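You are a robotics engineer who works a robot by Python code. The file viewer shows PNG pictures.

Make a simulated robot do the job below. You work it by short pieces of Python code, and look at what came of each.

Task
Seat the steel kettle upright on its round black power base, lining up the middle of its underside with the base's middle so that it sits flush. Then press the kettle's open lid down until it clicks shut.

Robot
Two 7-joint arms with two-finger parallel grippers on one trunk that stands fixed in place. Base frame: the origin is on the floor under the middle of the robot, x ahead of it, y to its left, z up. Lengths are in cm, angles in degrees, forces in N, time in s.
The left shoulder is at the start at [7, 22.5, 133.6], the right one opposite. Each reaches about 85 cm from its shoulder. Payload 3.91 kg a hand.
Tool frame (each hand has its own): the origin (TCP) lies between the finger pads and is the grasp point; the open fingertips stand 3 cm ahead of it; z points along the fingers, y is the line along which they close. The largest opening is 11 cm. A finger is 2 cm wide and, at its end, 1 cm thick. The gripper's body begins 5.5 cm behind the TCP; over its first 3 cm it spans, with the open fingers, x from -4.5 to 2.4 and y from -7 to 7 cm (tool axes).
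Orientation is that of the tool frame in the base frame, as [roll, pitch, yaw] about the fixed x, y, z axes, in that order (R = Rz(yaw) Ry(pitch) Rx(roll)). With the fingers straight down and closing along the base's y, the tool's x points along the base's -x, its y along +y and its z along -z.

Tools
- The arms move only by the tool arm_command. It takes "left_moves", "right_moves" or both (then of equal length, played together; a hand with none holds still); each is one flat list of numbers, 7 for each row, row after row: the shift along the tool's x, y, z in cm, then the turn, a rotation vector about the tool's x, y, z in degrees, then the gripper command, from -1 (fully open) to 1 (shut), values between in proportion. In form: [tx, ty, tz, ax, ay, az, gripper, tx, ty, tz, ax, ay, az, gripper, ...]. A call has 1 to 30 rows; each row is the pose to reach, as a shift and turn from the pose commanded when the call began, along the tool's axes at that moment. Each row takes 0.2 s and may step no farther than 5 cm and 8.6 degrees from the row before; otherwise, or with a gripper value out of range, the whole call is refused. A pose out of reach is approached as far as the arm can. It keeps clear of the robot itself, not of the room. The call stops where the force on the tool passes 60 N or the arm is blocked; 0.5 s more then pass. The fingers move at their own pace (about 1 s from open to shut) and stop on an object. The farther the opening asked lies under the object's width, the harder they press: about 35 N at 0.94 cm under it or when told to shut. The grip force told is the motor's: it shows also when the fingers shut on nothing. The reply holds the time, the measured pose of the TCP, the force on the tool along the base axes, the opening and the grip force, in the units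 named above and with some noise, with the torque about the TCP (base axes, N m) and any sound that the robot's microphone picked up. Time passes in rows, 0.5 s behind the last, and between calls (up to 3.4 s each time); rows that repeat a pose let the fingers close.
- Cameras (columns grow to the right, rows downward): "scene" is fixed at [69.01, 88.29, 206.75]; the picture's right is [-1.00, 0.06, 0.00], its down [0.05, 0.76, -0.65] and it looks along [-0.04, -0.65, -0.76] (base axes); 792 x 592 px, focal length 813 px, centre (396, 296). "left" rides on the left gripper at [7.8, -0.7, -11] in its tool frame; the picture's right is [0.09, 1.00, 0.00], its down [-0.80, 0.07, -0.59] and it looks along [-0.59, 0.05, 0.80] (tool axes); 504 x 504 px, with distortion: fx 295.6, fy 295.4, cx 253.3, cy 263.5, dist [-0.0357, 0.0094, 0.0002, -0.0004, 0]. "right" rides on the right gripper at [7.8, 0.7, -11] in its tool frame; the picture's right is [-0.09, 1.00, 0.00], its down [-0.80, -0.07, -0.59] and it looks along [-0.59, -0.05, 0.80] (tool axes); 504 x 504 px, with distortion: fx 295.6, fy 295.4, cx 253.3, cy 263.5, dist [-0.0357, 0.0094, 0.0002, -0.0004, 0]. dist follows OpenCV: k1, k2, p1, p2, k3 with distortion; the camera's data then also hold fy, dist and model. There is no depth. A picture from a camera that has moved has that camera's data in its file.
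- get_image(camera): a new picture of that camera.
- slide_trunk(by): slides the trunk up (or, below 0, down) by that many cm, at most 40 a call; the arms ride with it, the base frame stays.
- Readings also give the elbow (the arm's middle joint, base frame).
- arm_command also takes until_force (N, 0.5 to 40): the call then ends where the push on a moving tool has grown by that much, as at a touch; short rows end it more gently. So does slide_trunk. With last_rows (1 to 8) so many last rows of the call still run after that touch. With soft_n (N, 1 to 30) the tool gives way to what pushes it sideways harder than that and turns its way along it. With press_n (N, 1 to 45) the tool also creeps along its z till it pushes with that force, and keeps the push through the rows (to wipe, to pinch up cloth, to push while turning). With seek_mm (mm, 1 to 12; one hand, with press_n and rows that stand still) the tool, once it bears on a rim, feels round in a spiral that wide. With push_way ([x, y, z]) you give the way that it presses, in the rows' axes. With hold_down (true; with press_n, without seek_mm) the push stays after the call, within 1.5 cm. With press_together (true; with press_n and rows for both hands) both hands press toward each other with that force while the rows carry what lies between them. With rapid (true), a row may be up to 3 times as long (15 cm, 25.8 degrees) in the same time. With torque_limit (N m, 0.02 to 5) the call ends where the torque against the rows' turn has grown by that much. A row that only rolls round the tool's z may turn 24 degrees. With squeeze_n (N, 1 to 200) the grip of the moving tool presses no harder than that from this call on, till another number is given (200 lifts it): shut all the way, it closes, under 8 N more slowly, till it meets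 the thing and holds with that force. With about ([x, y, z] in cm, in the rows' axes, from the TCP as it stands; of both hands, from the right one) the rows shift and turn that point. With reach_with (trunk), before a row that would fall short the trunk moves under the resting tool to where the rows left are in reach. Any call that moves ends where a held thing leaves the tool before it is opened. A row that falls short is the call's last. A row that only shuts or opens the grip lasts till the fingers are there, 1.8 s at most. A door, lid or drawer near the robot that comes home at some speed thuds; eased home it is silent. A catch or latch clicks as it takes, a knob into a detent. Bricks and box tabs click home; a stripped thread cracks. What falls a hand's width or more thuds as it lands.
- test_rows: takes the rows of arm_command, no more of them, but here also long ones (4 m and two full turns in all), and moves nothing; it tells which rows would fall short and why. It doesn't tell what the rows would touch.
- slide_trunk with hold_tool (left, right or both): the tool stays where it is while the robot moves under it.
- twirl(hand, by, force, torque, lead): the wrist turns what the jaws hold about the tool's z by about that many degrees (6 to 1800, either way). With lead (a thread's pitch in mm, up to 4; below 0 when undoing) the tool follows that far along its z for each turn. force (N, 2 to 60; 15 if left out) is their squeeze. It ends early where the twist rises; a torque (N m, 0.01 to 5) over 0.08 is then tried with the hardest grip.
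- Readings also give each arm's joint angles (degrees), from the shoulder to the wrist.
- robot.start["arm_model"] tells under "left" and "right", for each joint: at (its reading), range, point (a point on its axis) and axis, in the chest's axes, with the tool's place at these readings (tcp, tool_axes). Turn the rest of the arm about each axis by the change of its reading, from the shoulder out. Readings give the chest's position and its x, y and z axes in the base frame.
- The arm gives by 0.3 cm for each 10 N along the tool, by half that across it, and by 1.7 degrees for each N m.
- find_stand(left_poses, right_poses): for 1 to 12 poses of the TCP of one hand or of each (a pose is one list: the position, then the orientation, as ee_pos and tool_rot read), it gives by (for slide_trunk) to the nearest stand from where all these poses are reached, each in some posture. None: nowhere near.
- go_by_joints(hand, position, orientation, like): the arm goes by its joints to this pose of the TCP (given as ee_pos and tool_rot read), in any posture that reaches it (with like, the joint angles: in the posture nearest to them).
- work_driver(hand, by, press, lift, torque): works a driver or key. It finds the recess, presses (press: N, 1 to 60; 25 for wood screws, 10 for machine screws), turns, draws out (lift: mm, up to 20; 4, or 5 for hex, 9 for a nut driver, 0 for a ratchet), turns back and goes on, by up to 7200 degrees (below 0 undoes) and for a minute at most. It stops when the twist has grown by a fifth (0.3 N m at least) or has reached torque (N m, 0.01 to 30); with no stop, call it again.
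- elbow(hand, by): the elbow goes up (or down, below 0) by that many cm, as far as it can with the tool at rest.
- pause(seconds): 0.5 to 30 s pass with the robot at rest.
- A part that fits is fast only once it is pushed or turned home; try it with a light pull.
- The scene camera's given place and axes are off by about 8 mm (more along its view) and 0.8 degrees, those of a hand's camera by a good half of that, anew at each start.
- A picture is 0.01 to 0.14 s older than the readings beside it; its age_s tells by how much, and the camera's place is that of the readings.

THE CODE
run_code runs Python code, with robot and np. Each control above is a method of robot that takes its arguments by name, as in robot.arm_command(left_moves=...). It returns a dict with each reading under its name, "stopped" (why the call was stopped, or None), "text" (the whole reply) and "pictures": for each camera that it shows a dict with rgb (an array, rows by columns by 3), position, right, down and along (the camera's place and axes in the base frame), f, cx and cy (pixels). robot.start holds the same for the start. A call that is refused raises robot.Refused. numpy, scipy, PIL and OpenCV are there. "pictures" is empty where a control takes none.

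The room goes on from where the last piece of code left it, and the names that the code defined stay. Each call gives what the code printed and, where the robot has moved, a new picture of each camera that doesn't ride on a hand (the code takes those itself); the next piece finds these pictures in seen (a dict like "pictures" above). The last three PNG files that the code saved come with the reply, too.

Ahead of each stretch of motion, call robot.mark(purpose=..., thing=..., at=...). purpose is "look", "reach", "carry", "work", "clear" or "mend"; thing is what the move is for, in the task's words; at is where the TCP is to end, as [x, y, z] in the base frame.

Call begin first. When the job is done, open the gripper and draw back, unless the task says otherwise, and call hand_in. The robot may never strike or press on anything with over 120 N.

Request:
begin()

```text
The code runs in /workdir/runs/start0.
t: 0.0
left_ee_pos: [47.46, 39.08, 121.68]
left_tool_rot: [-180.0, -0.1, -180.0]
left_force: [0.1, -0.3, 1.1]
left_moment: [-0.01, -0.02, -0.02]
left_opening: 11.01
left_finger_force: 0.0
left_joint angles: [-24.2, 135.8, 19.4, 97.6, -70.4, 38.6, 122.4]
left_elbow: [17.48, 43.04, 153.16]
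right_ee_pos: [37.61, -1.31, 134.6]
right_tool_rot: [-179.9, 0.0, 180.0]
right_force: [-0.2, 0.2, -0.8]
right_moment: [-0.02, -0.02, -0.02]
right_opening: 10.99
right_finger_force: 0.1
right_joint angles: [147.2, 14.6, -103.1, 100.2, -83.7, 54.4, 172.1]
right_elbow: [23.45, -28.06, 158.34]
trunk travel left (down, up): [-83.1, 10.9]
chest position: [0.48, 0.17, 133.56]
chest axes: [[1.0, 0.0, -0.0035], [0.0, 1.0, -0.0015], [0.0035, 0.0015, 1.0]]
at 0 s; pictures: scene
```

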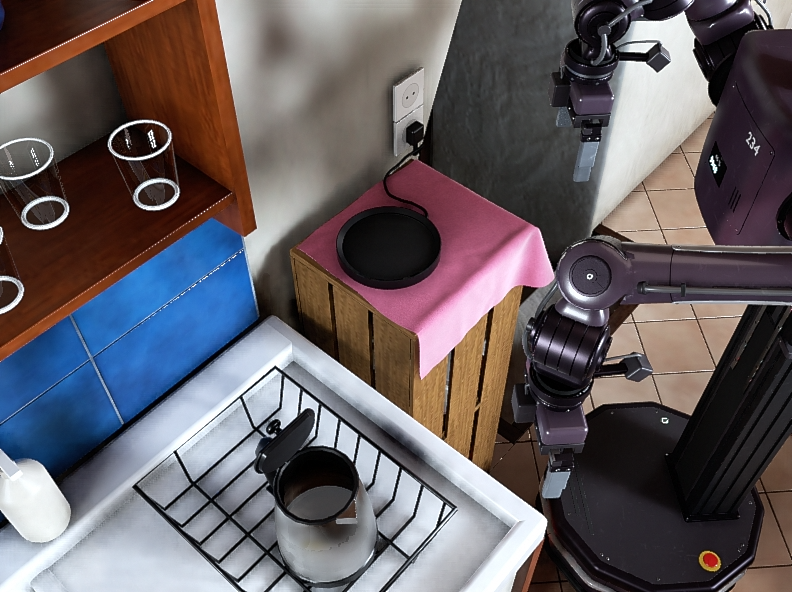

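```python
from PIL import Image
import cv2, json
def save(p,name,scale=1,crop=None):
    im=Image.fromarray(np.asarray(p['rgb']).astype(np.uint8))
    if crop: im=im.crop(crop)
    if scale!=1: im=im.resize((int(im.width*scale),int(im.height*scale)),Image.LANCZOS)
    im.save(name)
print({k:v for k,v in robot.start.items() if k not in('pictures','text')})
S=robot.start['pictures']['scene']
print({k:v for k,v in S.items() if k!='rgb'})
L0=robot.get_image(camera='left')['pictures']['left']
R0=robot.get_image(camera='right')['pictures']['right']
print({k:v for k,v in L0.items() if k!='rgb'})
print({k:v for k,v in R0.items() if k!='rgb'})
save(L0,'l.png',2);save(R0,'r.png',2);save(S,'s.png',5,(220,390,420,592))
```

```text
{'stopped': None, 't': 0.0, 'left_ee_pos': [47.46, 39.08, 121.68], 'left_tool_rot': [-180.0, -0.1, -180.0], 'left_force': [0.1, -0.3, 1.1], 'left_moment': [-0.01, -0.02, -0.02], 'left_opening': 11.01, 'left_finger_force': 0.0, 'left_joint angles': [-24.2, 135.8, 19.4, 97.6, -70.4, 38.6, 122.4], 'left_elbow': [17.48, 43.04, 153.16], 'right_ee_pos': [37.61, -1.31, 134.6], 'right_tool_rot': [-179.9, 0.0, 180.0], 'right_force': [-0.2, 0.2, -0.8], 'right_moment': [-0.02, -0.02, -0.02], 'right_opening': 10.99, 'right_finger_force': 0.1, 'right_joint angles': [147.2, 14.6, -103.1, 100.2, -83.7, 54.4, 172.1], 'right_elbow': [23.45, -28.06, 158.34], 'trunk travel left (down, up)': [-83.1, 10.9], 'chest position': [0.48, 0.17, 133.56], 'chest axes': [[1.0, 0.0, -0.0035], [0.0, 1.0, -0.0015], [0.0035, 0.0015, 1.0]], 'arm_model': {'left': {'at': [-24.16, 135.81, 19.39, 97.63, -70.38, 38.58, 122.42], 'range': [[-66.0, 170.0], [-23.0, 147.0], [-147.0, 147.0], [2.0, 144.0], [-84.0, 84.0], [-115.0, 115.0], [-172.0, 172.0]], 'point': [[6.53, 15.3, 0.07], [6.53, 22.3, 0.08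], [9.15, 28.57, 5.98], [17.17, 42.71, 19.42], [43.91, 34.67, 13.34], [46.45, 38.63, 7.5], [46.49, 38.64, 2.0]], 'axis': [[0.0, -1.0, -0.0015], [0.9139, 0.0006, -0.406], [-0.2911, -0.696, -0.6563], [0.0365, 0.6775, -0.7346], [-0.4155, -0.6583, -0.6277], [-0.8439, 0.5366, -0.0041], [-0.0063, -0.0022, 1.0]], 'slides': [False, False, False, False, False, False, False], 'tcp': [46.57, 38.67, -11.5], 'tool_axes': [[-1.0, 0.0005, -0.0063], [0.0005, 1.0, 0.0022], [0.0063, 0.0022, -1.0]]}, 'right': {'at': [147.19, 14.62, -103.07, 100.18, -83.71, 54.43, 172.07], 'range': [[-66.0, 170.0], [-23.0, 147.0], [-147.0, 147.0], [2.0, 144.0], [-84.0, 84.0], [-115.0, 115.0], [-172.0, 172.0]], 'point': [[6.53, -15.7, 0.02], [6.53, -22.7, 0.01], [11.22, -24.98, 7.34], [22.81, -28.42, 24.63], [30.39, -0.87, 24.59], [36.46, -1.7, 20.27], [36.5, -1.68, 14.77]], 'axis': [[0.0, -1.0, -0.0015], [0.8424, 0.0008, -0.5388], [0.5214, -0.2535, 0.8148], [-0.7899, 0.2179, 0.5732], [0.5702, -0.083, 0.8173], [0.1379, 0.9904, 0.0044], [0.0072, 0.0035, -1.0]], 'slides': [False, False, False, False, False, False, False], 'tcp': [36.6, -1.63, 1.27], 'tool_axes': [[-1.0, -0.0001, -0.0072], [-0.0001, 1.0, 0.0035], [0.0072, 0.0035, -1.0]]}}}
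{'position': array([ 69.01,  88.29, 206.75]), 'right': array([-0.9982,  0.06  ,  0.    ]), 'down': array([ 0.0456,  0.7587, -0.6498]), 'along': array([-0.039 , -0.6486, -0.7601]), 'f': 813.3, 'cx': 396.0, 'cy': 296.0, 'age_s': 0.101}
{'position': array([ 39.82,  38.53, 132.68]), 'right': array([-0.087 ,  0.9962, -0.0019]), 'down': array([0.802 , 0.0712, 0.5931]), 'along': array([ 0.591 ,  0.0501, -0.8051]), 'f': 295.6, 'cx': 253.3, 'cy': 263.5, 'fy': 295.4, 'dist': array([-0.0357,  0.0094,  0.0002, -0.0004,  0.    ]), 'model': 'radial', 'age_s': 0.046}
{'position': array([ 29.69,  -0.58, 145.71]), 'right': array([0.0882, 0.9961, 0.0015]), 'down': array([ 0.8011, -0.0719,  0.5943]), 'along': array([ 0.592 , -0.0513, -0.8042]), 'f': 295.6, 'cx': 253.3, 'cy': 263.5, 'fy': 295.4, 'dist': array([-0.0357,  0.0094,  0.0002, -0.0004,  0.    ]), 'model': 'radial', 'age_s': 0.036}
at 0 s; pictures: l.png, r.png, s.png
```

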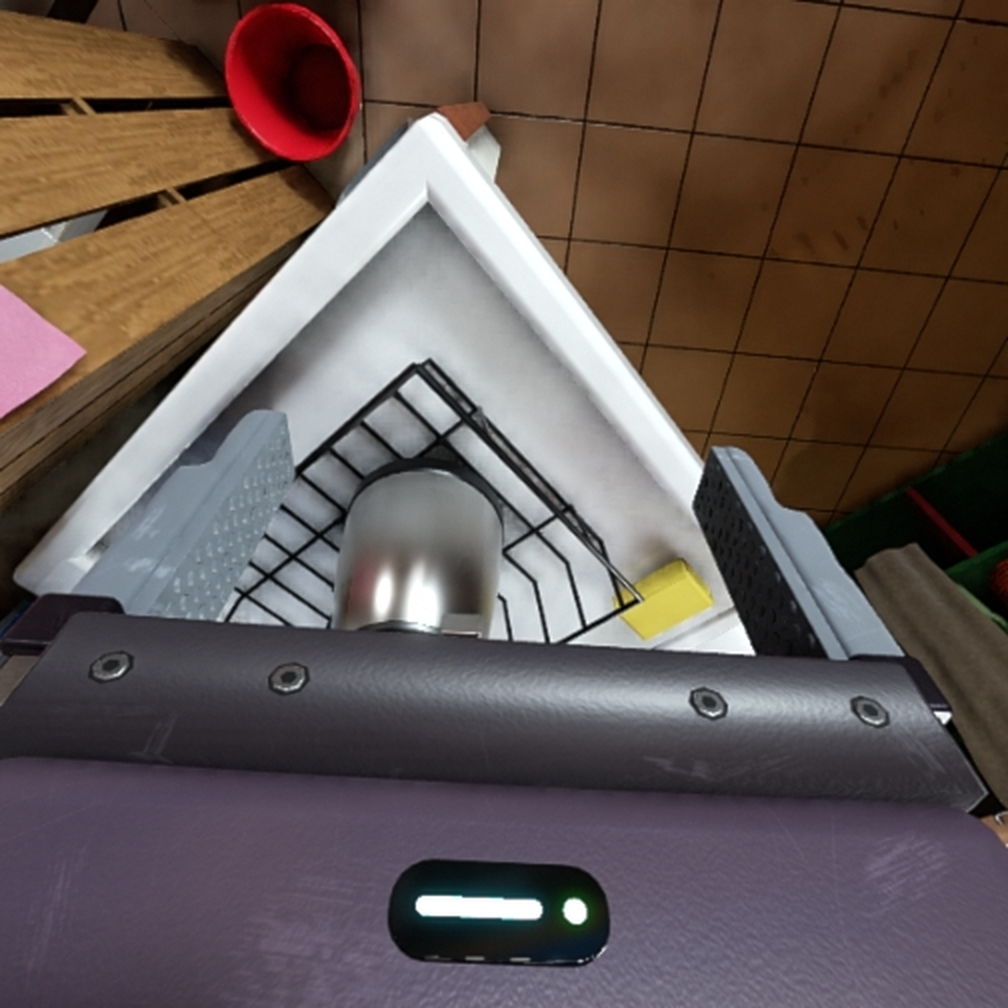

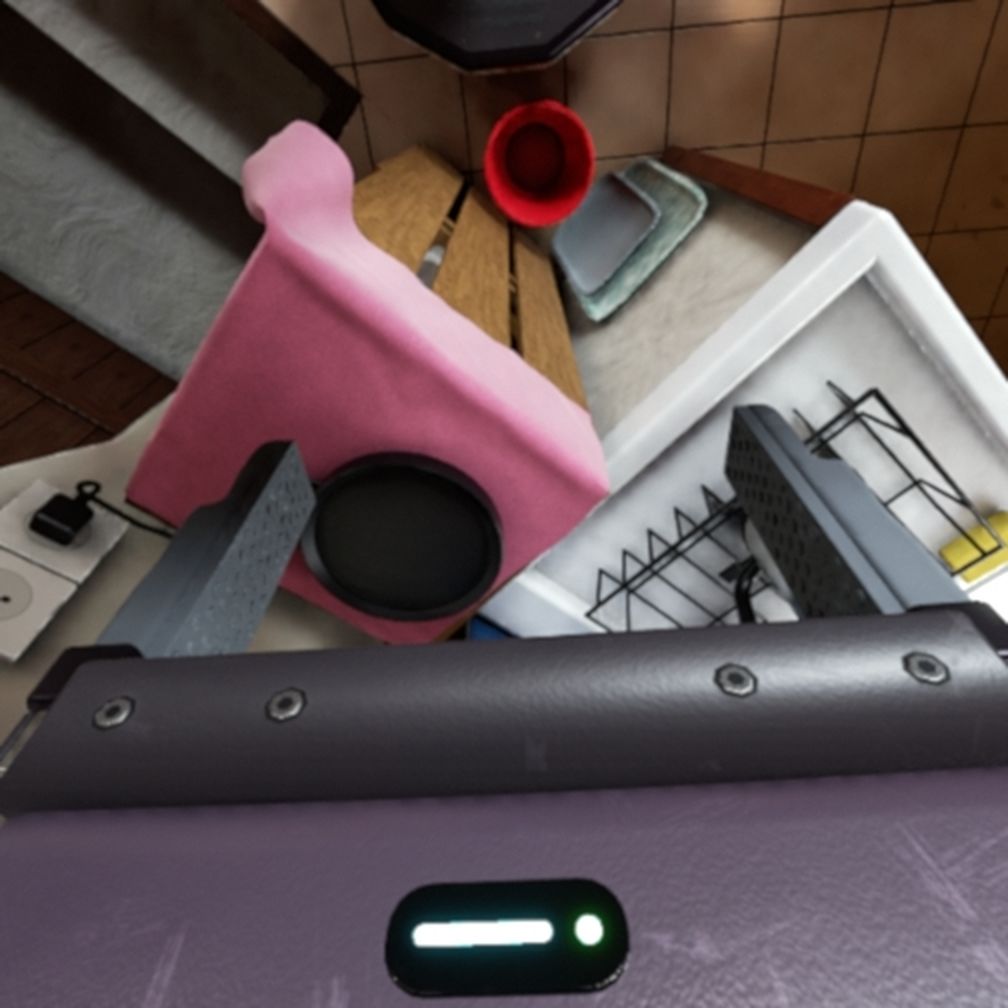

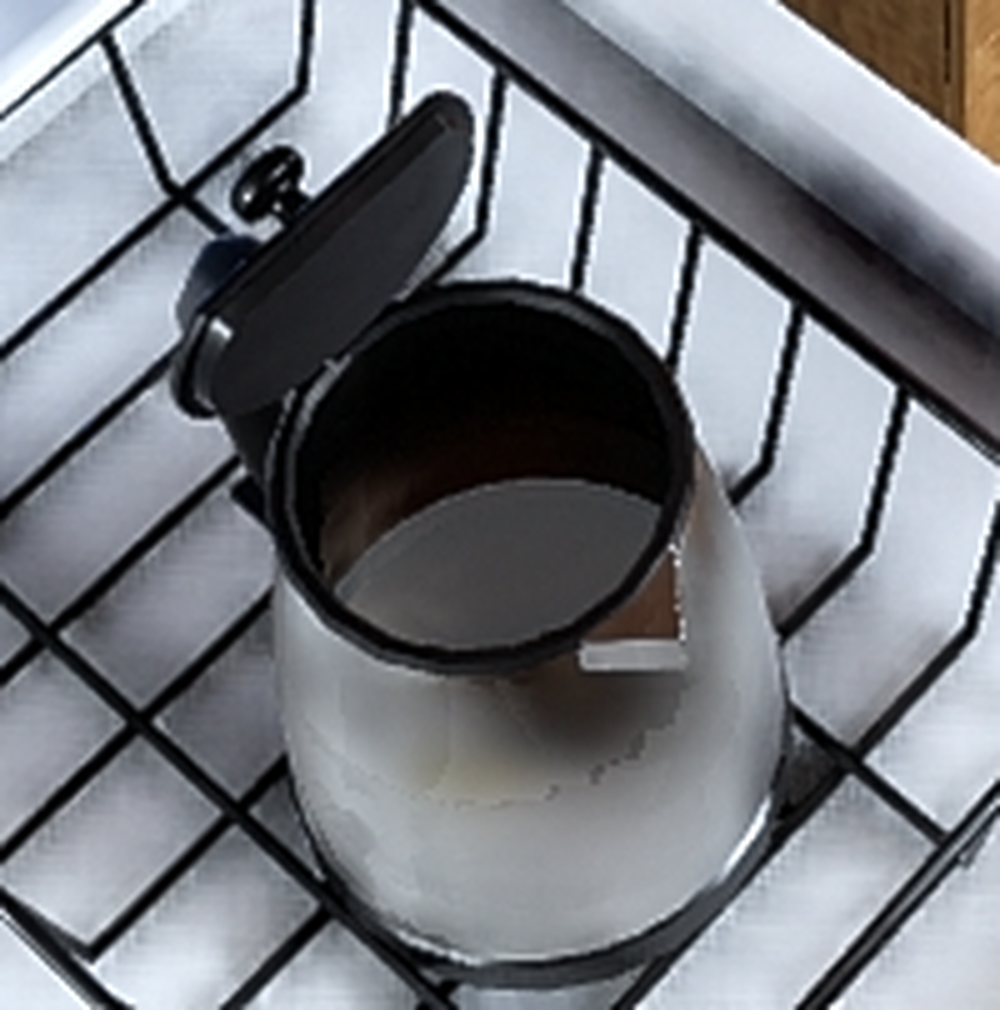

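```python
from scipy.spatial.transform import Rotation as Rot
from scipy.optimize import least_squares
np.set_printoptions(precision=2,suppress=True)
def K(p): return np.array([[p['f'],0,p['cx']],[0,p.get('fy',p['f']),p['cy']],[0,0,1.]])
def ray(p,u,v):
    d=np.array(p.get('dist',np.zeros(5)),float)
    x,y=cv2.undistortPoints(np.array([[[u,v]]],float),K(p),d)[0,0]
    r=x*np.array(p['right'])+y*np.array(p['down'])+np.array(p['along'])
    return np.array(p['position'],float),r/np.linalg.norm(r)
def proj(p,P):
    P=np.atleast_2d(np.array(P,float))-p['position']
    M=np.array([p['right'],p['down'],p['along']])
    c=P@M.T
    d=np.array(p.get('dist',np.zeros(5)),float)
    return cv2.projectPoints(c,np.zeros(3),np.zeros(3),K(p),d)[0][:,0]
def onz(p,u,v,z):
    o,r=ray(p,u,v); return o+r*(z-o[2])/r[2]
def tri(*obs):
    A=np.zeros((3,3));b=np.zeros(3);rs=[ray(*o) for o in obs]
    for o,r in rs:
        M=np.eye(3)-np.outer(r,r);A+=M;b+=M@o
    P=np.linalg.solve(A,b)
    return P,[round(float(np.linalg.norm(np.cross(P-o,r))),2) for o,r in rs]
print('sink inner corner',tri((S,520,521),(L0,214,91),(R0,438,129)))
print('rack corner',tri((S,457,509),(L0,214.5,180.5),(R0,437.5,195)))
print('cloth tip',tri((S,421,378),(L0,43,176)))
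print('base ctr',tri((S,388,243),(R0,201,269)))
print('crate corner',tri((S,416,334),(R0,304,246)))
print('crate corner far',tri((S,417,160),(R0,63,248)))
print('spout',tri((S,356.5,522),(L0,242,317)))
save(L0,'l.png',6,(140,200,300,340));save(R0,'r.png',6,(130,200,290,340));save(S,'s.png',5,(300,170,480,320))
```

```text
sink inner corner (array([45.36, 33.36, 85.9 ]), [0.76, 0.33, 0.44])
rack corner (array([56.1 , 33.71, 91.53]), [0.61, 0.62, 0.05])
cloth tip (array([59.5 ,  5.17, 85.89]), [0.3, 0.3])
base ctr (array([ 63.91, -14.12, 100.7 ]), [0.69, 0.69])
crate corner (array([ 60.49,   6.  , 100.02]), [0.34, 0.34])
crate corner far (array([ 57.05, -39.36,  99.23]), [0.06, 0.06])
spout (array([ 71.46,  39.6 , 102.84]), [0.01, 0.01])
at 0 s; pictures: l.png, r.png, s.png
```

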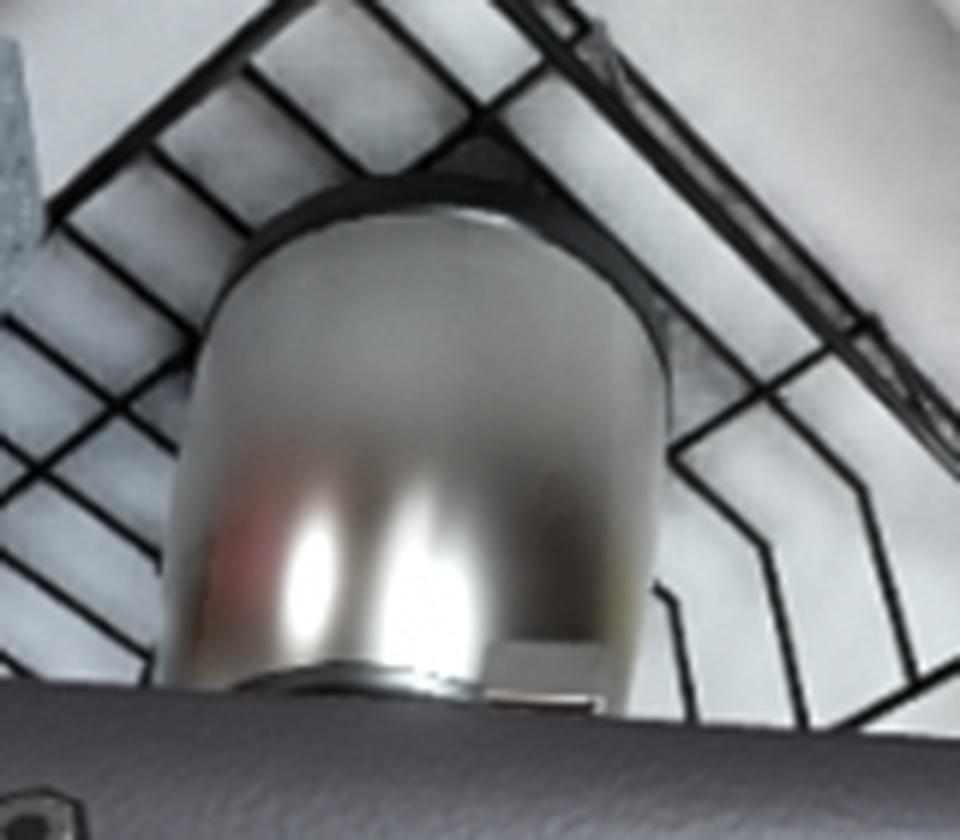

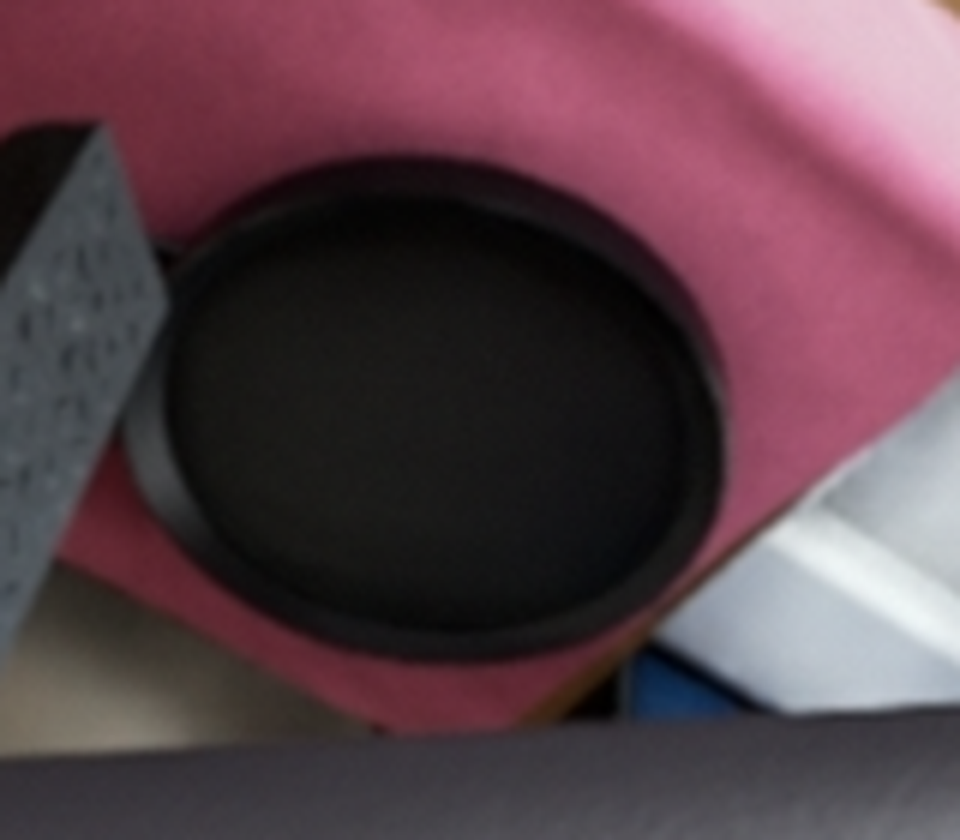

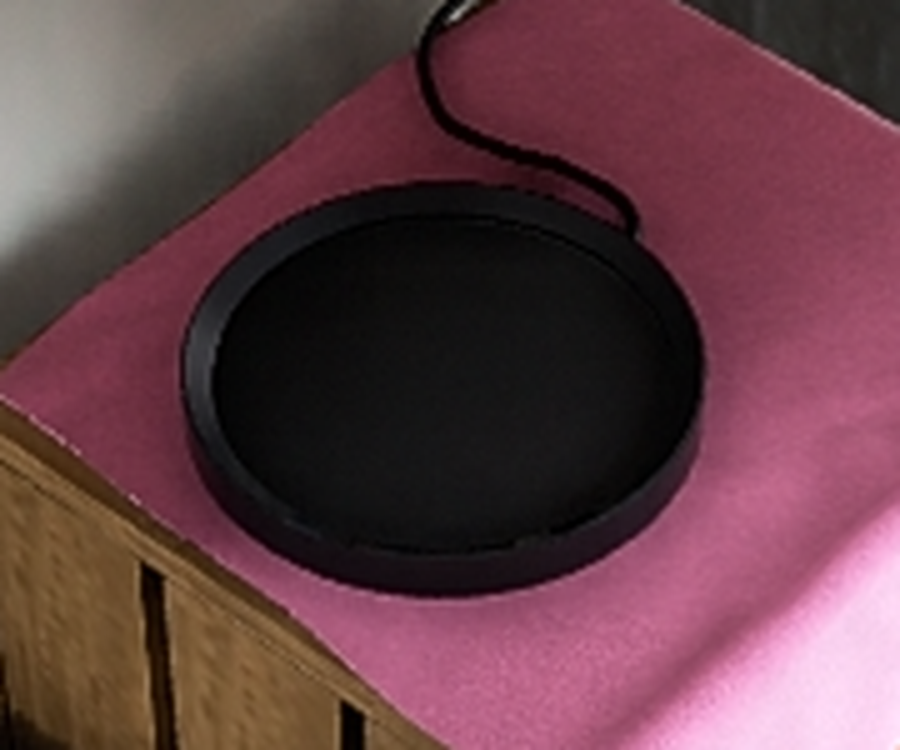

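```python
def avg(cam,n=6):
    ps=[robot.get_image(camera=cam)['pictures'][cam] for _ in range(n)]
    p=dict(ps[-1]); p['rgb']=np.mean([q['rgb'] for q in ps],0)
    for k in('position','right','down','along'): p[k]=np.mean([q[k] for q in ps],0)
    return p
def show(p,name,scale=1,crop=None,gamma=1,pts=None,lines=None):
    a=(np.clip(np.asarray(p['rgb'],float)/255,0,1)**gamma*255).astype(np.uint8)
    if crop is None: crop=(0,0,a.shape[1],a.shape[0])
    a=a[crop[1]:crop[3],crop[0]:crop[2]]
    a=cv2.resize(a,None,fx=scale,fy=scale,interpolation=cv2.INTER_CUBIC)
    f=lambda q:(int(round((q[0]-crop[0]+.5)*scale-.5)),int(round((q[1]-crop[1]+.5)*scale-.5)))
    if pts is not None:
        for q in proj(p,pts): cv2.circle(a,f(q),1,(0,255,0),-1)
    Image.fromarray(a).save(name)
S=avg('scene');L0=avg('left');R0=avg('right')
show(S,'s.png',8,(235,395,365,535),0.5)
show(R0,'r.png',8,(330,220,450,330),0.6)
show(S,'s2.png',2,None,0.7)
print(robot.get_image(camera='scene')['text'])
```

```text
taken
at 0 s; pictures: s.png, r.png, s2.png
```

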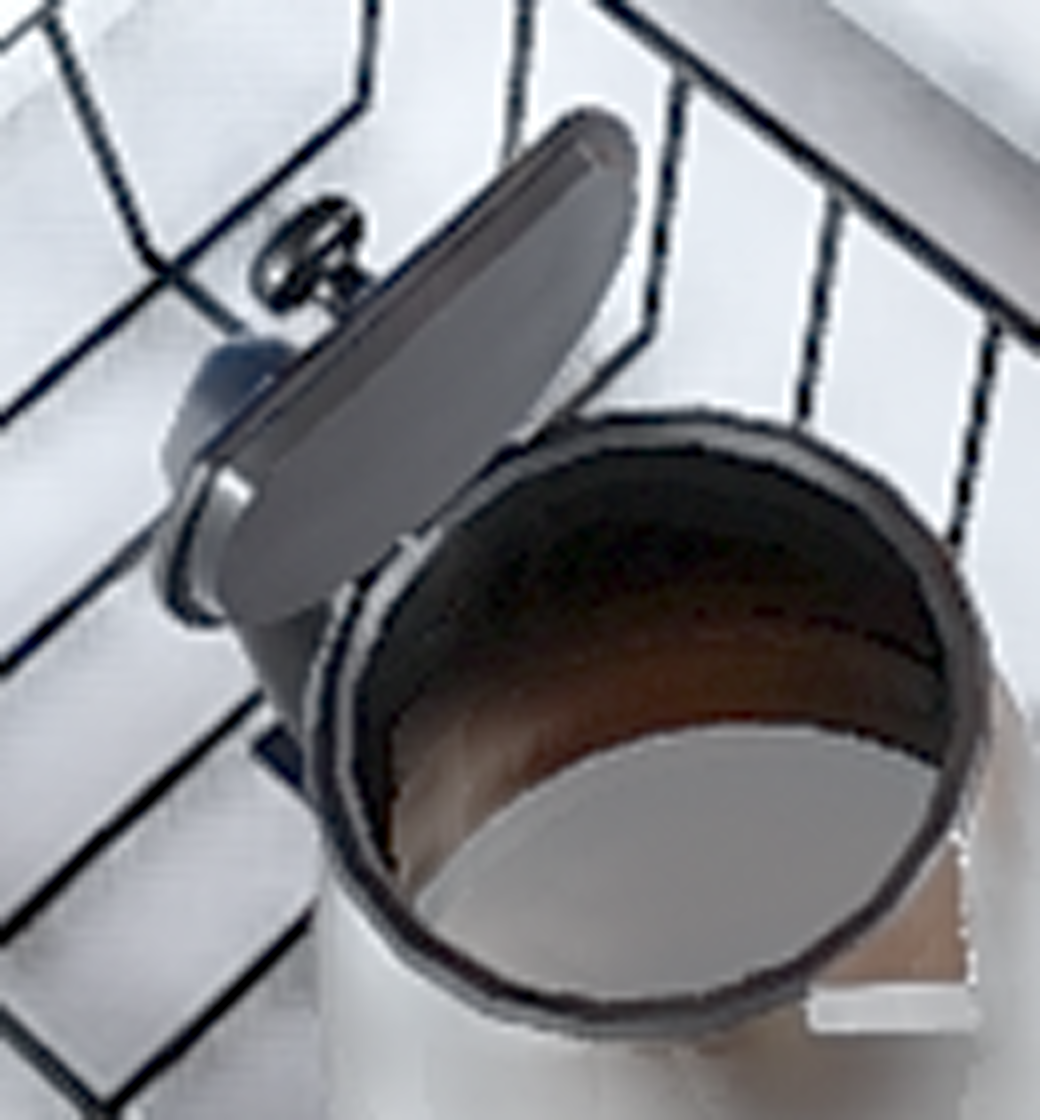

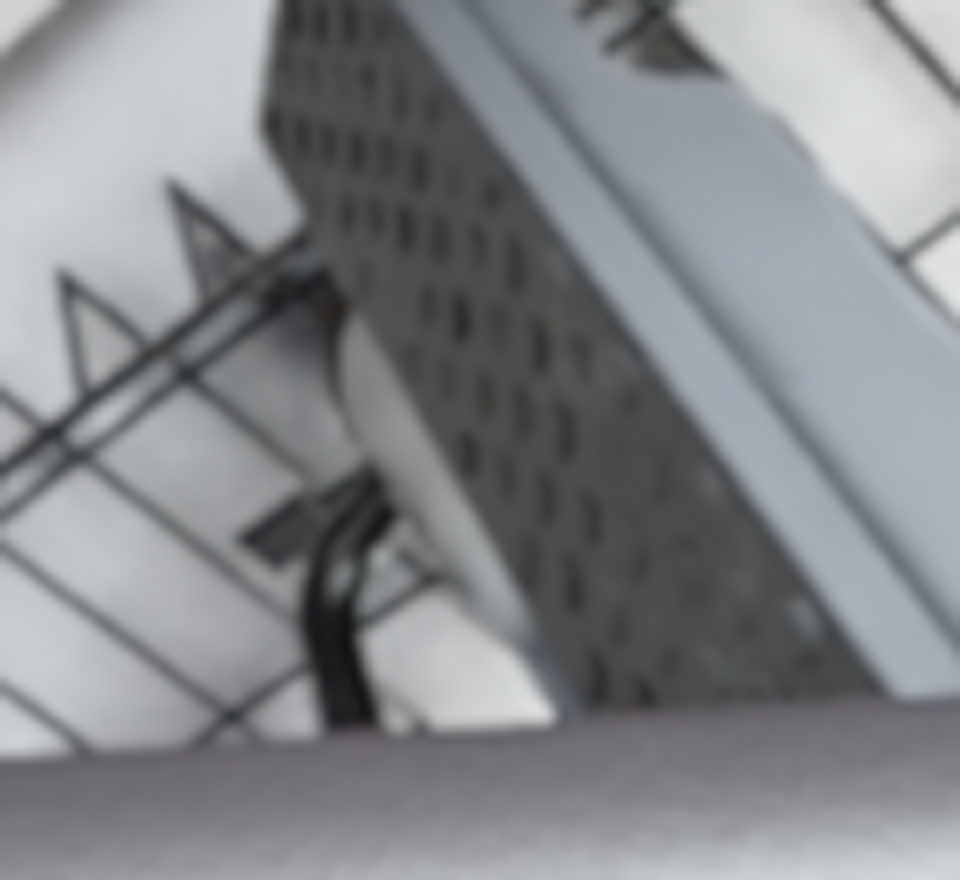

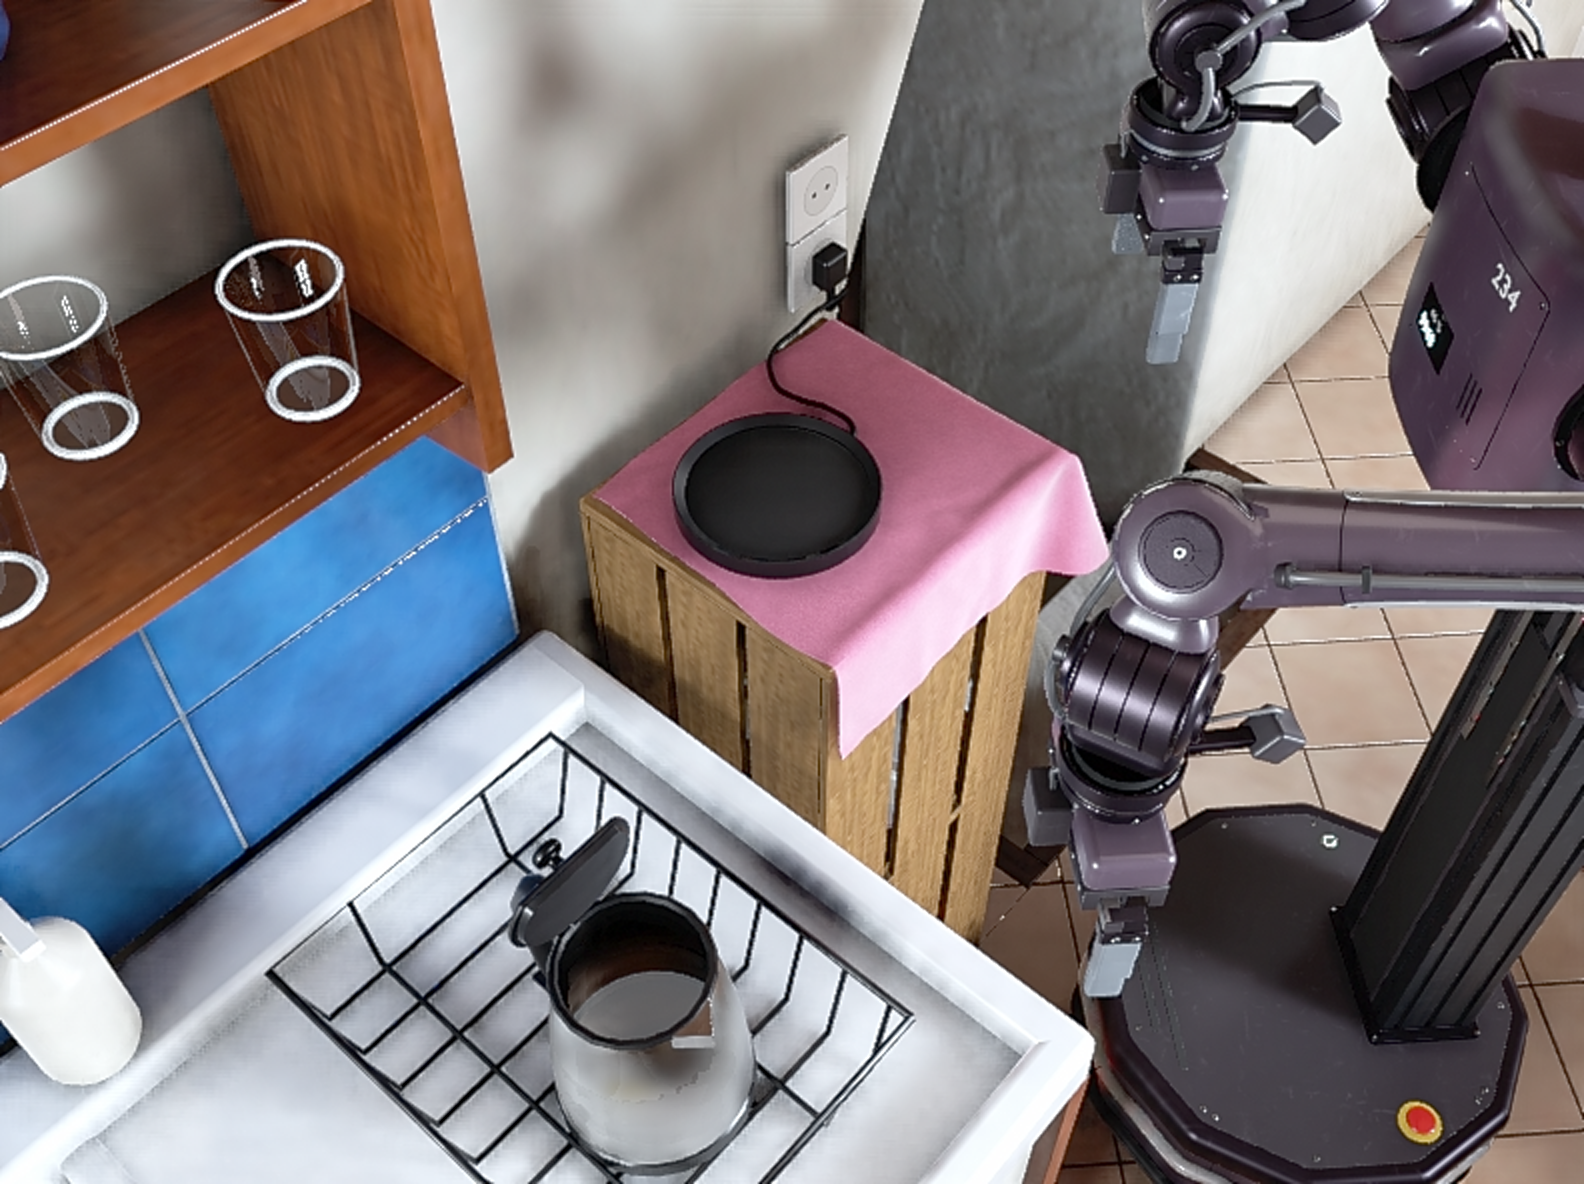

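```python
def grid(p,name,scale,crop,gamma=1,step=10,pts=None):
    show(p,name,scale,crop,gamma,pts)
    a=np.array(Image.open(name))
    for u in range((crop[0]//step+1)*step,crop[2],step):
        x=int((u-crop[0]+.5)*scale); cv2.line(a,(x,0),(x,8),(255,255,0),1); cv2.putText(a,str(u),(x-12,20),0,0.4,(255,0,0),1)
        for v in range((crop[1]//step+1)*step,crop[3],step):
            y=int((v-crop[1]+.5)*scale); cv2.circle(a,(x,y),1,(255,0,0),-1)
    for v in range((crop[1]//step+1)*step,crop[3],step):
        y=int((v-crop[1]+.5)*scale); cv2.putText(a,str(v),(2,y+4),0,0.4,(255,0,0),1)
    Image.fromarray(a).save(name)
show(S,'s.png',4,(250,340,560,592),0.8)
show(L0,'l.png',5,(100,160,340,330),0.8)
show(R0,'r.png',5,(270,90,504,330),0.8)
```

```text
at 0 s; pictures: s.png, l.png, r.png
```

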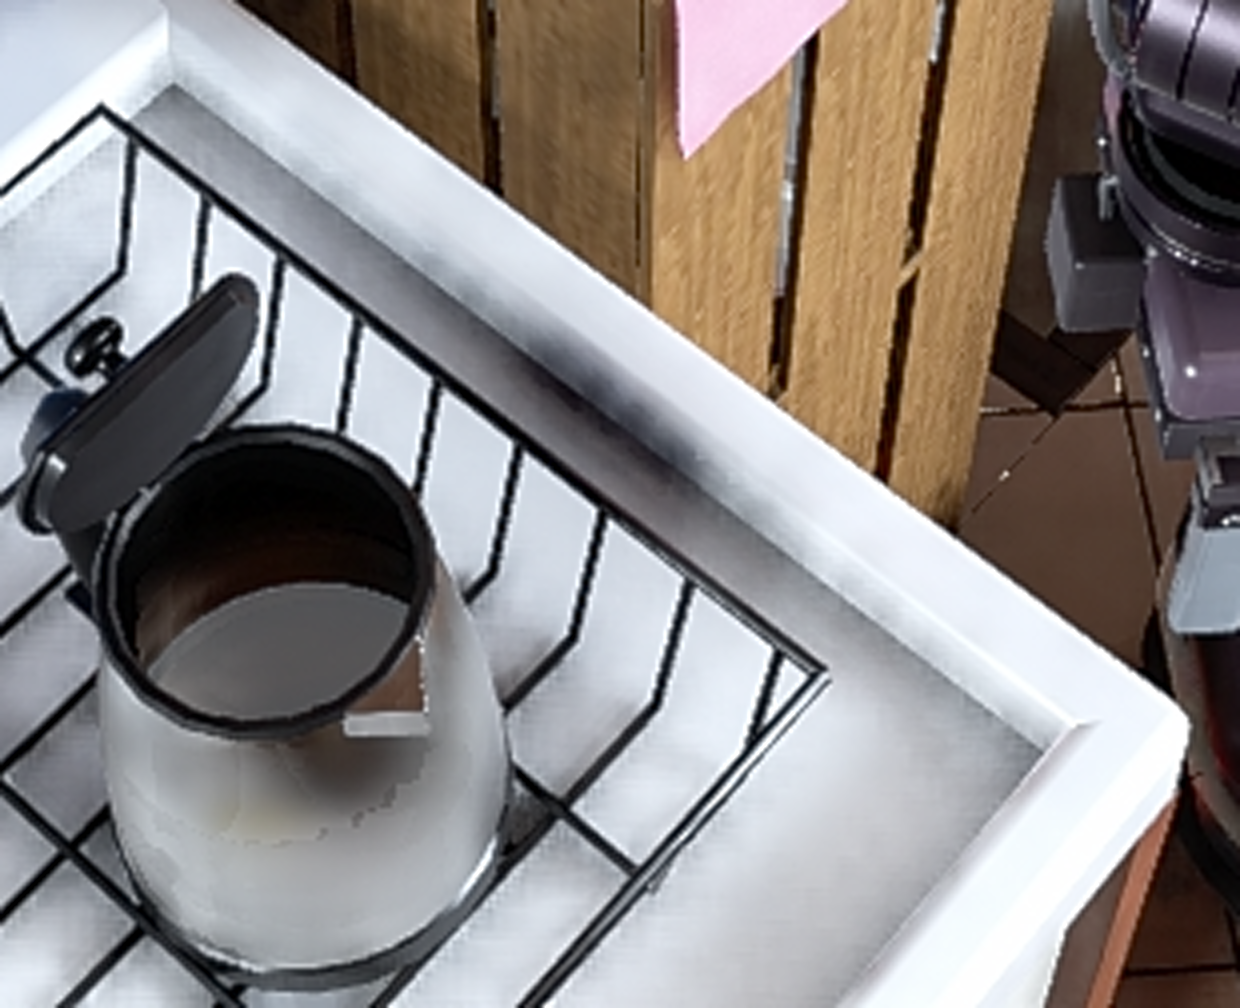

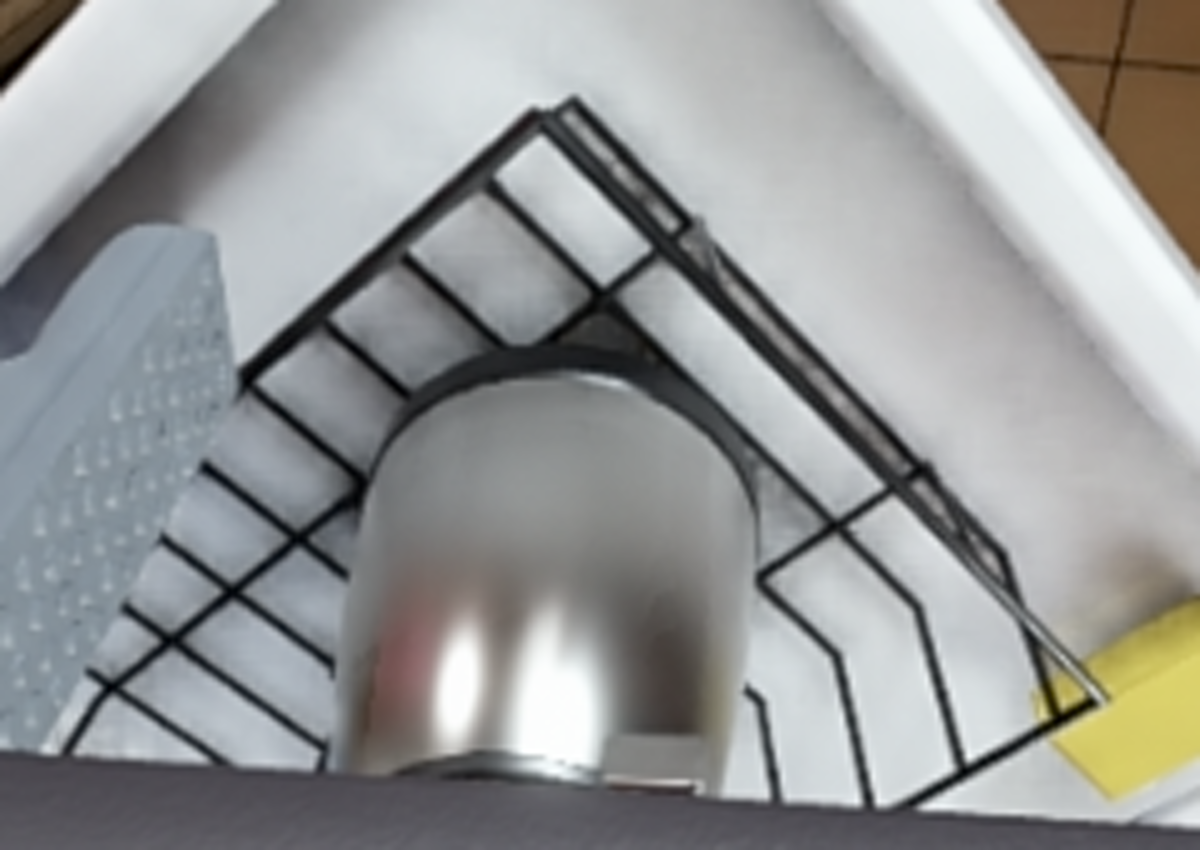

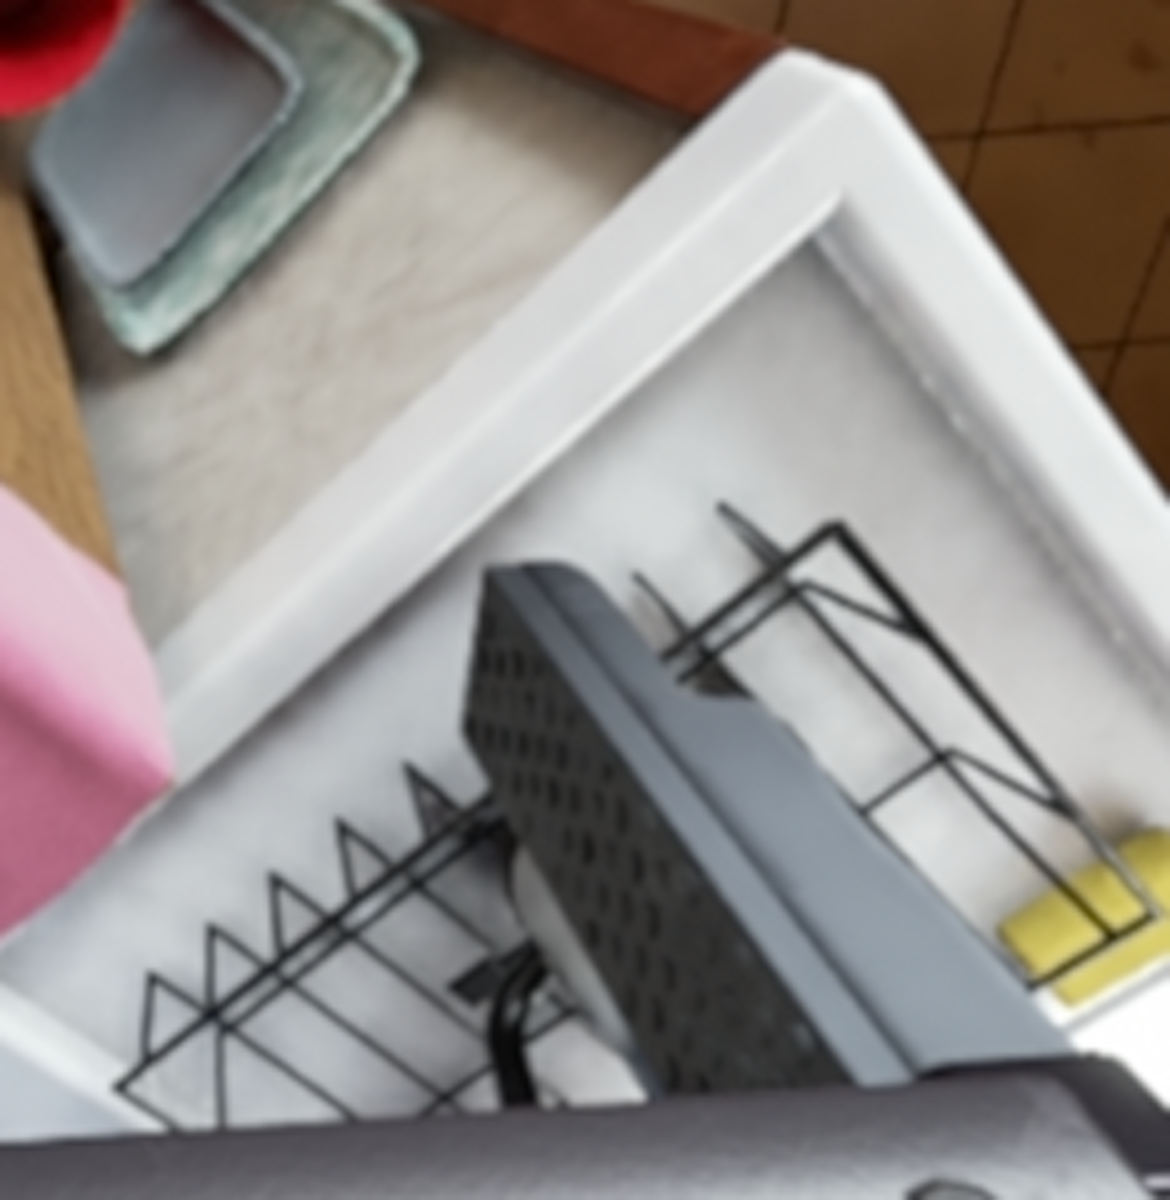

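```python
cs=lambda x,y:(250+(x+.5)/4-.5,340+(y+.5)/4-.5)
cl=lambda x,y:(100+(x+.5)/5-.5,160+(y+.5)/5-.5)
cr=lambda x,y:(270+(x+.5)/5-.5,90+(y+.5)/5-.5)
obs=[dict(S=cs(825,671),L=cl(538,115),R=cr(836,524)),
dict(S=cs(101,106),R=cr(118,1087)),dict(L=cl(1102,702),R=cr(1153,913)),
dict(S=cs(558,807),L=cl(601,297)),dict(S=cs(656,707),R=cr(637,574)),dict(S=cs(122,273),R=cr(152,973)),dict(S=cs(265,388),R=cr(275,875)),
dict(S=cs(1078,724),R=cr(843,197),L=(214,91)),dict(S=cs(426,714),L=cl(697,786)),dict(S=cs(426,733),L=cl(697,737)),dict(S=cs(686,158),L=(43,176)),
dict(S=(416.5,334.5),R=cr(174,781)),dict(S=(415.5,159.5),R=(63,248))]
known=[((47.46,39.08+6.5,118.68),cs(1204,632)),((37.61,-1.31+6.5,131.6),(581,180.5))]
def adj(p,d):
    q=dict(p); M=np.array([p['right'],p['down'],p['along']]).T
    M2=M@Rot.from_rotvec(np.radians(d[3:])).as_matrix()
    q['position']=np.array(p['position'])+M@d[:3]; q['right'],q['down'],q['along']=M2.T
    return q
C=dict(S=S,L=L0,R=R0)
P0=np.array([tri(*[(C[k],*v) for k,v in o.items()])[0] for o in obs])
def res(x):
    c={k:adj(C[k],x[6*i:6*i+6]) for i,k in enumerate('SLR')}
    P=x[18:].reshape(-1,3); r=[]
    for o,p in zip(obs,P):
        for k,v in o.items(): r+=list((proj(c[k],p)[0]-v)/0.6)
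    for p,v in known: r+=list((proj(c['S'],p)[0]-v)/1.5)
    r+=list(x[:6]/[.5,.5,.9,.5,.5,.5])+list(x[6:18]/.3)
    return np.array(r)
o=least_squares(res,np.r_[np.zeros(18),P0.ravel()],loss='soft_l1')
print(o.x[:18].reshape(3,6));print(o.x[18:].reshape(-1,3));print(o.fun)
dS,dL,dR=o.x[:18].reshape(3,6)
Sa,La,Ra=adj(S,dS),adj(L0,dL),adj(R0,dR)
def circ(P):
    P=np.array(P);A=np.c_[2*P[:,:2],np.ones(len(P))];s=np.linalg.lstsq(A,(P[:,:2]**2).sum(1),rcond=None)[0]
    r=np.sqrt(s[2]+s[0]**2+s[1]**2);return np.r_[s[:2],r,np.std(np.linalg.norm(P[:,:2]-s[:2],axis=1))]
c8=lambda x,y:(235+(x+.5)/8-.5,395+(y+.5)/8-.5)
rim=[c8(*q) for q in[(680,408),(800,430),(900,487),(965,580),(990,690),(955,830),(870,940),(750,1015),(620,1038),(490,1010),(390,940),(330,850),(305,730),(340,590)]]
for z in(101,102,103,104,105): print('rim',z,circ([onz(Sa,*q,z) for q in rim]))
botS=[cs(*q) for q in[(220,978),(300,990),(370,981),(440,948),(490,890)]]
botL=[cl(*q) for q in[(375,460),(410,395),(470,358),(560,343),(640,356),(705,396),(750,465)]]
for z in(82,83,84,85,86): print('bot',z,circ([onz(Sa,*q,z) for q in botS]),circ([onz(La,*q,z) for q in botL]),circ([onz(Sa,*q,z) for q in botS]+[onz(La,*q,z) for q in botL]))
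```

```text
[[ 0.09 -0.22 -0.09 -0.18  0.36  0.05]
 [ 0.22 -0.14 -0.01  0.01 -0.11 -0.29]
 [ 0.12 -0.06  0.26  0.07  0.06  0.04]]
[[ 55.77  33.33  91.93]
 [ 84.04   5.06  91.6 ]
 [ 77.5   54.7   91.23]
 [ 65.98  34.53  83.7 ]
 [ 61.75  30.22  83.01]
 [ 83.99   7.97  82.88]
 [ 77.6   14.39  83.08]
 [ 44.93  33.5   86.2 ]
 [ 70.75  39.38 103.25]
 [ 70.79  39.23 101.31]
 [ 58.67   6.8   87.75]
 [ 59.76   6.35 100.35]
 [ 56.34 -38.07 100.14]]
[-0.41 -0.06 -0.   -1.01  0.26  0.67  0.13  0.17 -0.18  0.26 -0.    0.11
 -0.02 -0.14  0.15  0.22 -0.28  0.17 -0.03 -0.02  0.02 -0.04 -0.16 -0.17
  0.2  -0.31 -0.22 -0.2   0.23 -0.39  4.54  0.   -0.53  0.08  0.15  0.78
 -0.33 -0.77  0.82 -0.38 -0.02 -0.04  0.05 -0.03  0.    0.91 -0.59  0.14
 -0.16 -0.14  0.12 -0.2  -0.04 -0.11  0.06 -0.08  0.36  0.06 -0.18  0.84
  0.18 -0.44 -0.1  -0.35  0.73  0.09  0.74 -0.48 -0.03  0.04 -0.38 -0.98
  0.41 -0.21  0.86  0.23  0.21  0.13]
rim 101 [76.38 32.71  6.14  0.06]
rim 102 [76.31 33.23  6.08  0.06]
rim 103 [76.24 33.76  6.02  0.06]
rim 104 [76.17 34.28  5.96  0.06]
rim 105 [76.1  34.8   5.9   0.06]
bot 82 [75.76 32.05  8.57  0.06] [77.12 33.24  8.17  0.07] [76.1  33.22  7.58  0.33]
bot 83 [75.7  32.5   8.5   0.06] [76.38 33.35  8.    0.07] [75.87 33.37  7.73  0.2 ]
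bot 84 [75.65 32.95  8.43  0.06] [75.64 33.46  7.84  0.07] [75.64 33.52  7.89  0.11]
bot 85 [75.59 33.4   8.36  0.06] [74.9  33.57  7.68  0.06] [75.4  33.67  8.06  0.13]
bot 86 [75.54 33.85  8.3   0.06] [74.16 33.68  7.52  0.06] [75.16 33.81  8.25  0.23]
at 0 s; pictures: none, as the robot has not moved
```

```python
kc=np.array([76.1,33.7,0]); ang=np.radians(-45.5); h=np.array([np.cos(ang),np.sin(ang),0]); tt=np.array([-h[1],h[0],0])
def onplane(p,u,v,P,n):
    o,r=ray(p,u,v); return o+r*((P-o)@n)/(r@n)
def rz(p,q,off=0):
    P=onplane(p,*q,kc+off*tt,tt); return np.array([(P-kc)@h,P[2]])
r8=lambda x,y:(330+(x+.5)/8-.5,220+(y+.5)/8-.5)
for n,q in dict(switchtip=(260,552),sw2=(310,510),h0=(385,495),h1=(340,560),h2=(328,620),h3=(352,725),h3o=(322,725),h3i=(380,725)).items(): print(n,rz(Ra,r8(*q)))
for n,q in dict(knob=(305,255),knobbase=(355,300),htop=(215,360),htop2=(240,410),switch=(262,738),lidtop=(385,290),hinge=(470,490)).items(): print(n,rz(Sa,c8(*q)))
print('switch',tri((Sa,*c8(262,738)),(Ra,*r8(260,552))))
b5=lambda x,y:(300+x/5-.5,170+y/5-.5); b6=lambda x,y:(130+x/6-.5,200+y/6-.5)
bS=[b5(*q) for q in[(181,365),(205,285),(270,222),(350,192),(440,181),(540,193),(620,228),(680,285),(705,360),(690,430),(620,510),(450,552),(300,525),(210,450)]]
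bR=[b6(*q) for q in[(122,420),(160,510),(240,598),(340,648),(460,663),(580,640),(670,580),(722,480),(722,400),(660,300),(560,228),(420,195),(280,205)]]
for z in(100,101,102,103,104): print(z,circ([onz(Sa,*q,z) for q in bS]),circ([onz(Ra,*q,z) for q in bR]))
print('crate corners',[onz(Sa,*q,100.2) for q in[(290,249),(416,334),(538,227),(415,159)]])
print('wall foot',[onz(Sa,*q,86.3) for q in[(259,320),(123,425),(60,480)]])
print('soap',onz(Sa,45,520,86.3))
# shelf front bottom corner: candidates along ray
for z in(110,115,120,125,130,135,140,145,150): print(z,onz(Sa,256,228,z),onz(Sa,232,193,z),onz(Sa,0,347,z),onz(Sa,126,127,z))
```

```text
switchtip [12.9  85.23]
sw2 [10.73 84.99]
h0 [ 8.28 86.44]
h1 [10.56 87.67]
h2 [11.76 89.55]
h3 [12.48 93.73]
h3o [13.36 93.07]
h3i [11.68 94.34]
knob [  8.03 109.19]
knobbase [  6.78 109.09]
htop [ 11.75 101.39]
htop2 [ 11.29 100.09]
switch [13.39 84.33]
lidtop [  5.81 110.5 ]
hinge [  4.4  105.33]
switch (array([85.36, 24.56, 85.05]), [0.04, 0.04])
100 [ 63.16 -15.65   9.58   0.09] [ 64.95 -13.85   9.8    0.09]
101 [ 63.21 -14.68   9.49   0.09] [ 64.18 -13.56   9.58   0.08]
102 [ 63.26 -13.71   9.4    0.09] [ 63.41 -13.26   9.37   0.08]
103 [ 63.32 -12.74   9.31   0.09] [ 62.63 -12.97   9.15   0.08]
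104 [ 63.37 -11.77   9.22   0.08] [ 61.86 -12.67   8.94   0.08]
crate corners [array([ 81.01, -14.6 , 100.2 ]), array([ 59.81,   6.16, 100.2 ]), array([ 35.16, -17.47, 100.2 ]), array([ 56.43, -38.12, 100.2 ])]
wall foot [array([88.09, -9.7 , 86.3 ]), array([110.3,  12. ,  86.3]), array([118.96,  21.85,  86.3 ])]
soap [119.92  28.73  86.3 ]
110 [ 85.7 -10.4 110. ] [ 90.29 -19.35 110.  ] [122.36  12.32 110.  ] [111.53 -39.05 110.  ]
115 [ 84.83  -5.32 115.  ] [ 89.19 -13.8  115.  ] [119.6   16.24 115.  ] [109.33 -32.49 115.  ]
120 [ 83.97  -0.23 120.  ] [ 88.09  -8.26 120.  ] [116.85  20.15 120.  ] [107.13 -25.93 120.  ]
125 [ 83.1    4.85 125.  ] [ 86.98  -2.71 125.  ] [114.09  24.06 125.  ] [104.93 -19.37 125.  ]
130 [ 82.24   9.93 130.  ] [ 85.88   2.83 130.  ] [111.33  27.97 130.  ] [102.74 -12.81 130.  ]
135 [ 81.37  15.02 135.  ] [ 84.78   8.38 135.  ] [108.58  31.88 135.  ] [100.54  -6.24 135.  ]
140 [ 80.51  20.1  140.  ] [ 83.68  13.92 140.  ] [105.82  35.8  140.  ] [ 98.34   0.32 140.  ]
145 [ 79.64  25.19 145.  ] [ 82.57  19.47 145.  ] [103.07  39.71 145.  ] [ 96.14   6.88 145.  ]
150 [ 78.77  30.27 150.  ] [ 81.47  25.01 150.  ] [100.31  43.62 150.  ] [ 93.95  13.44 150.  ]
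at 0 s; pictures: none, as the robot has not moved
```

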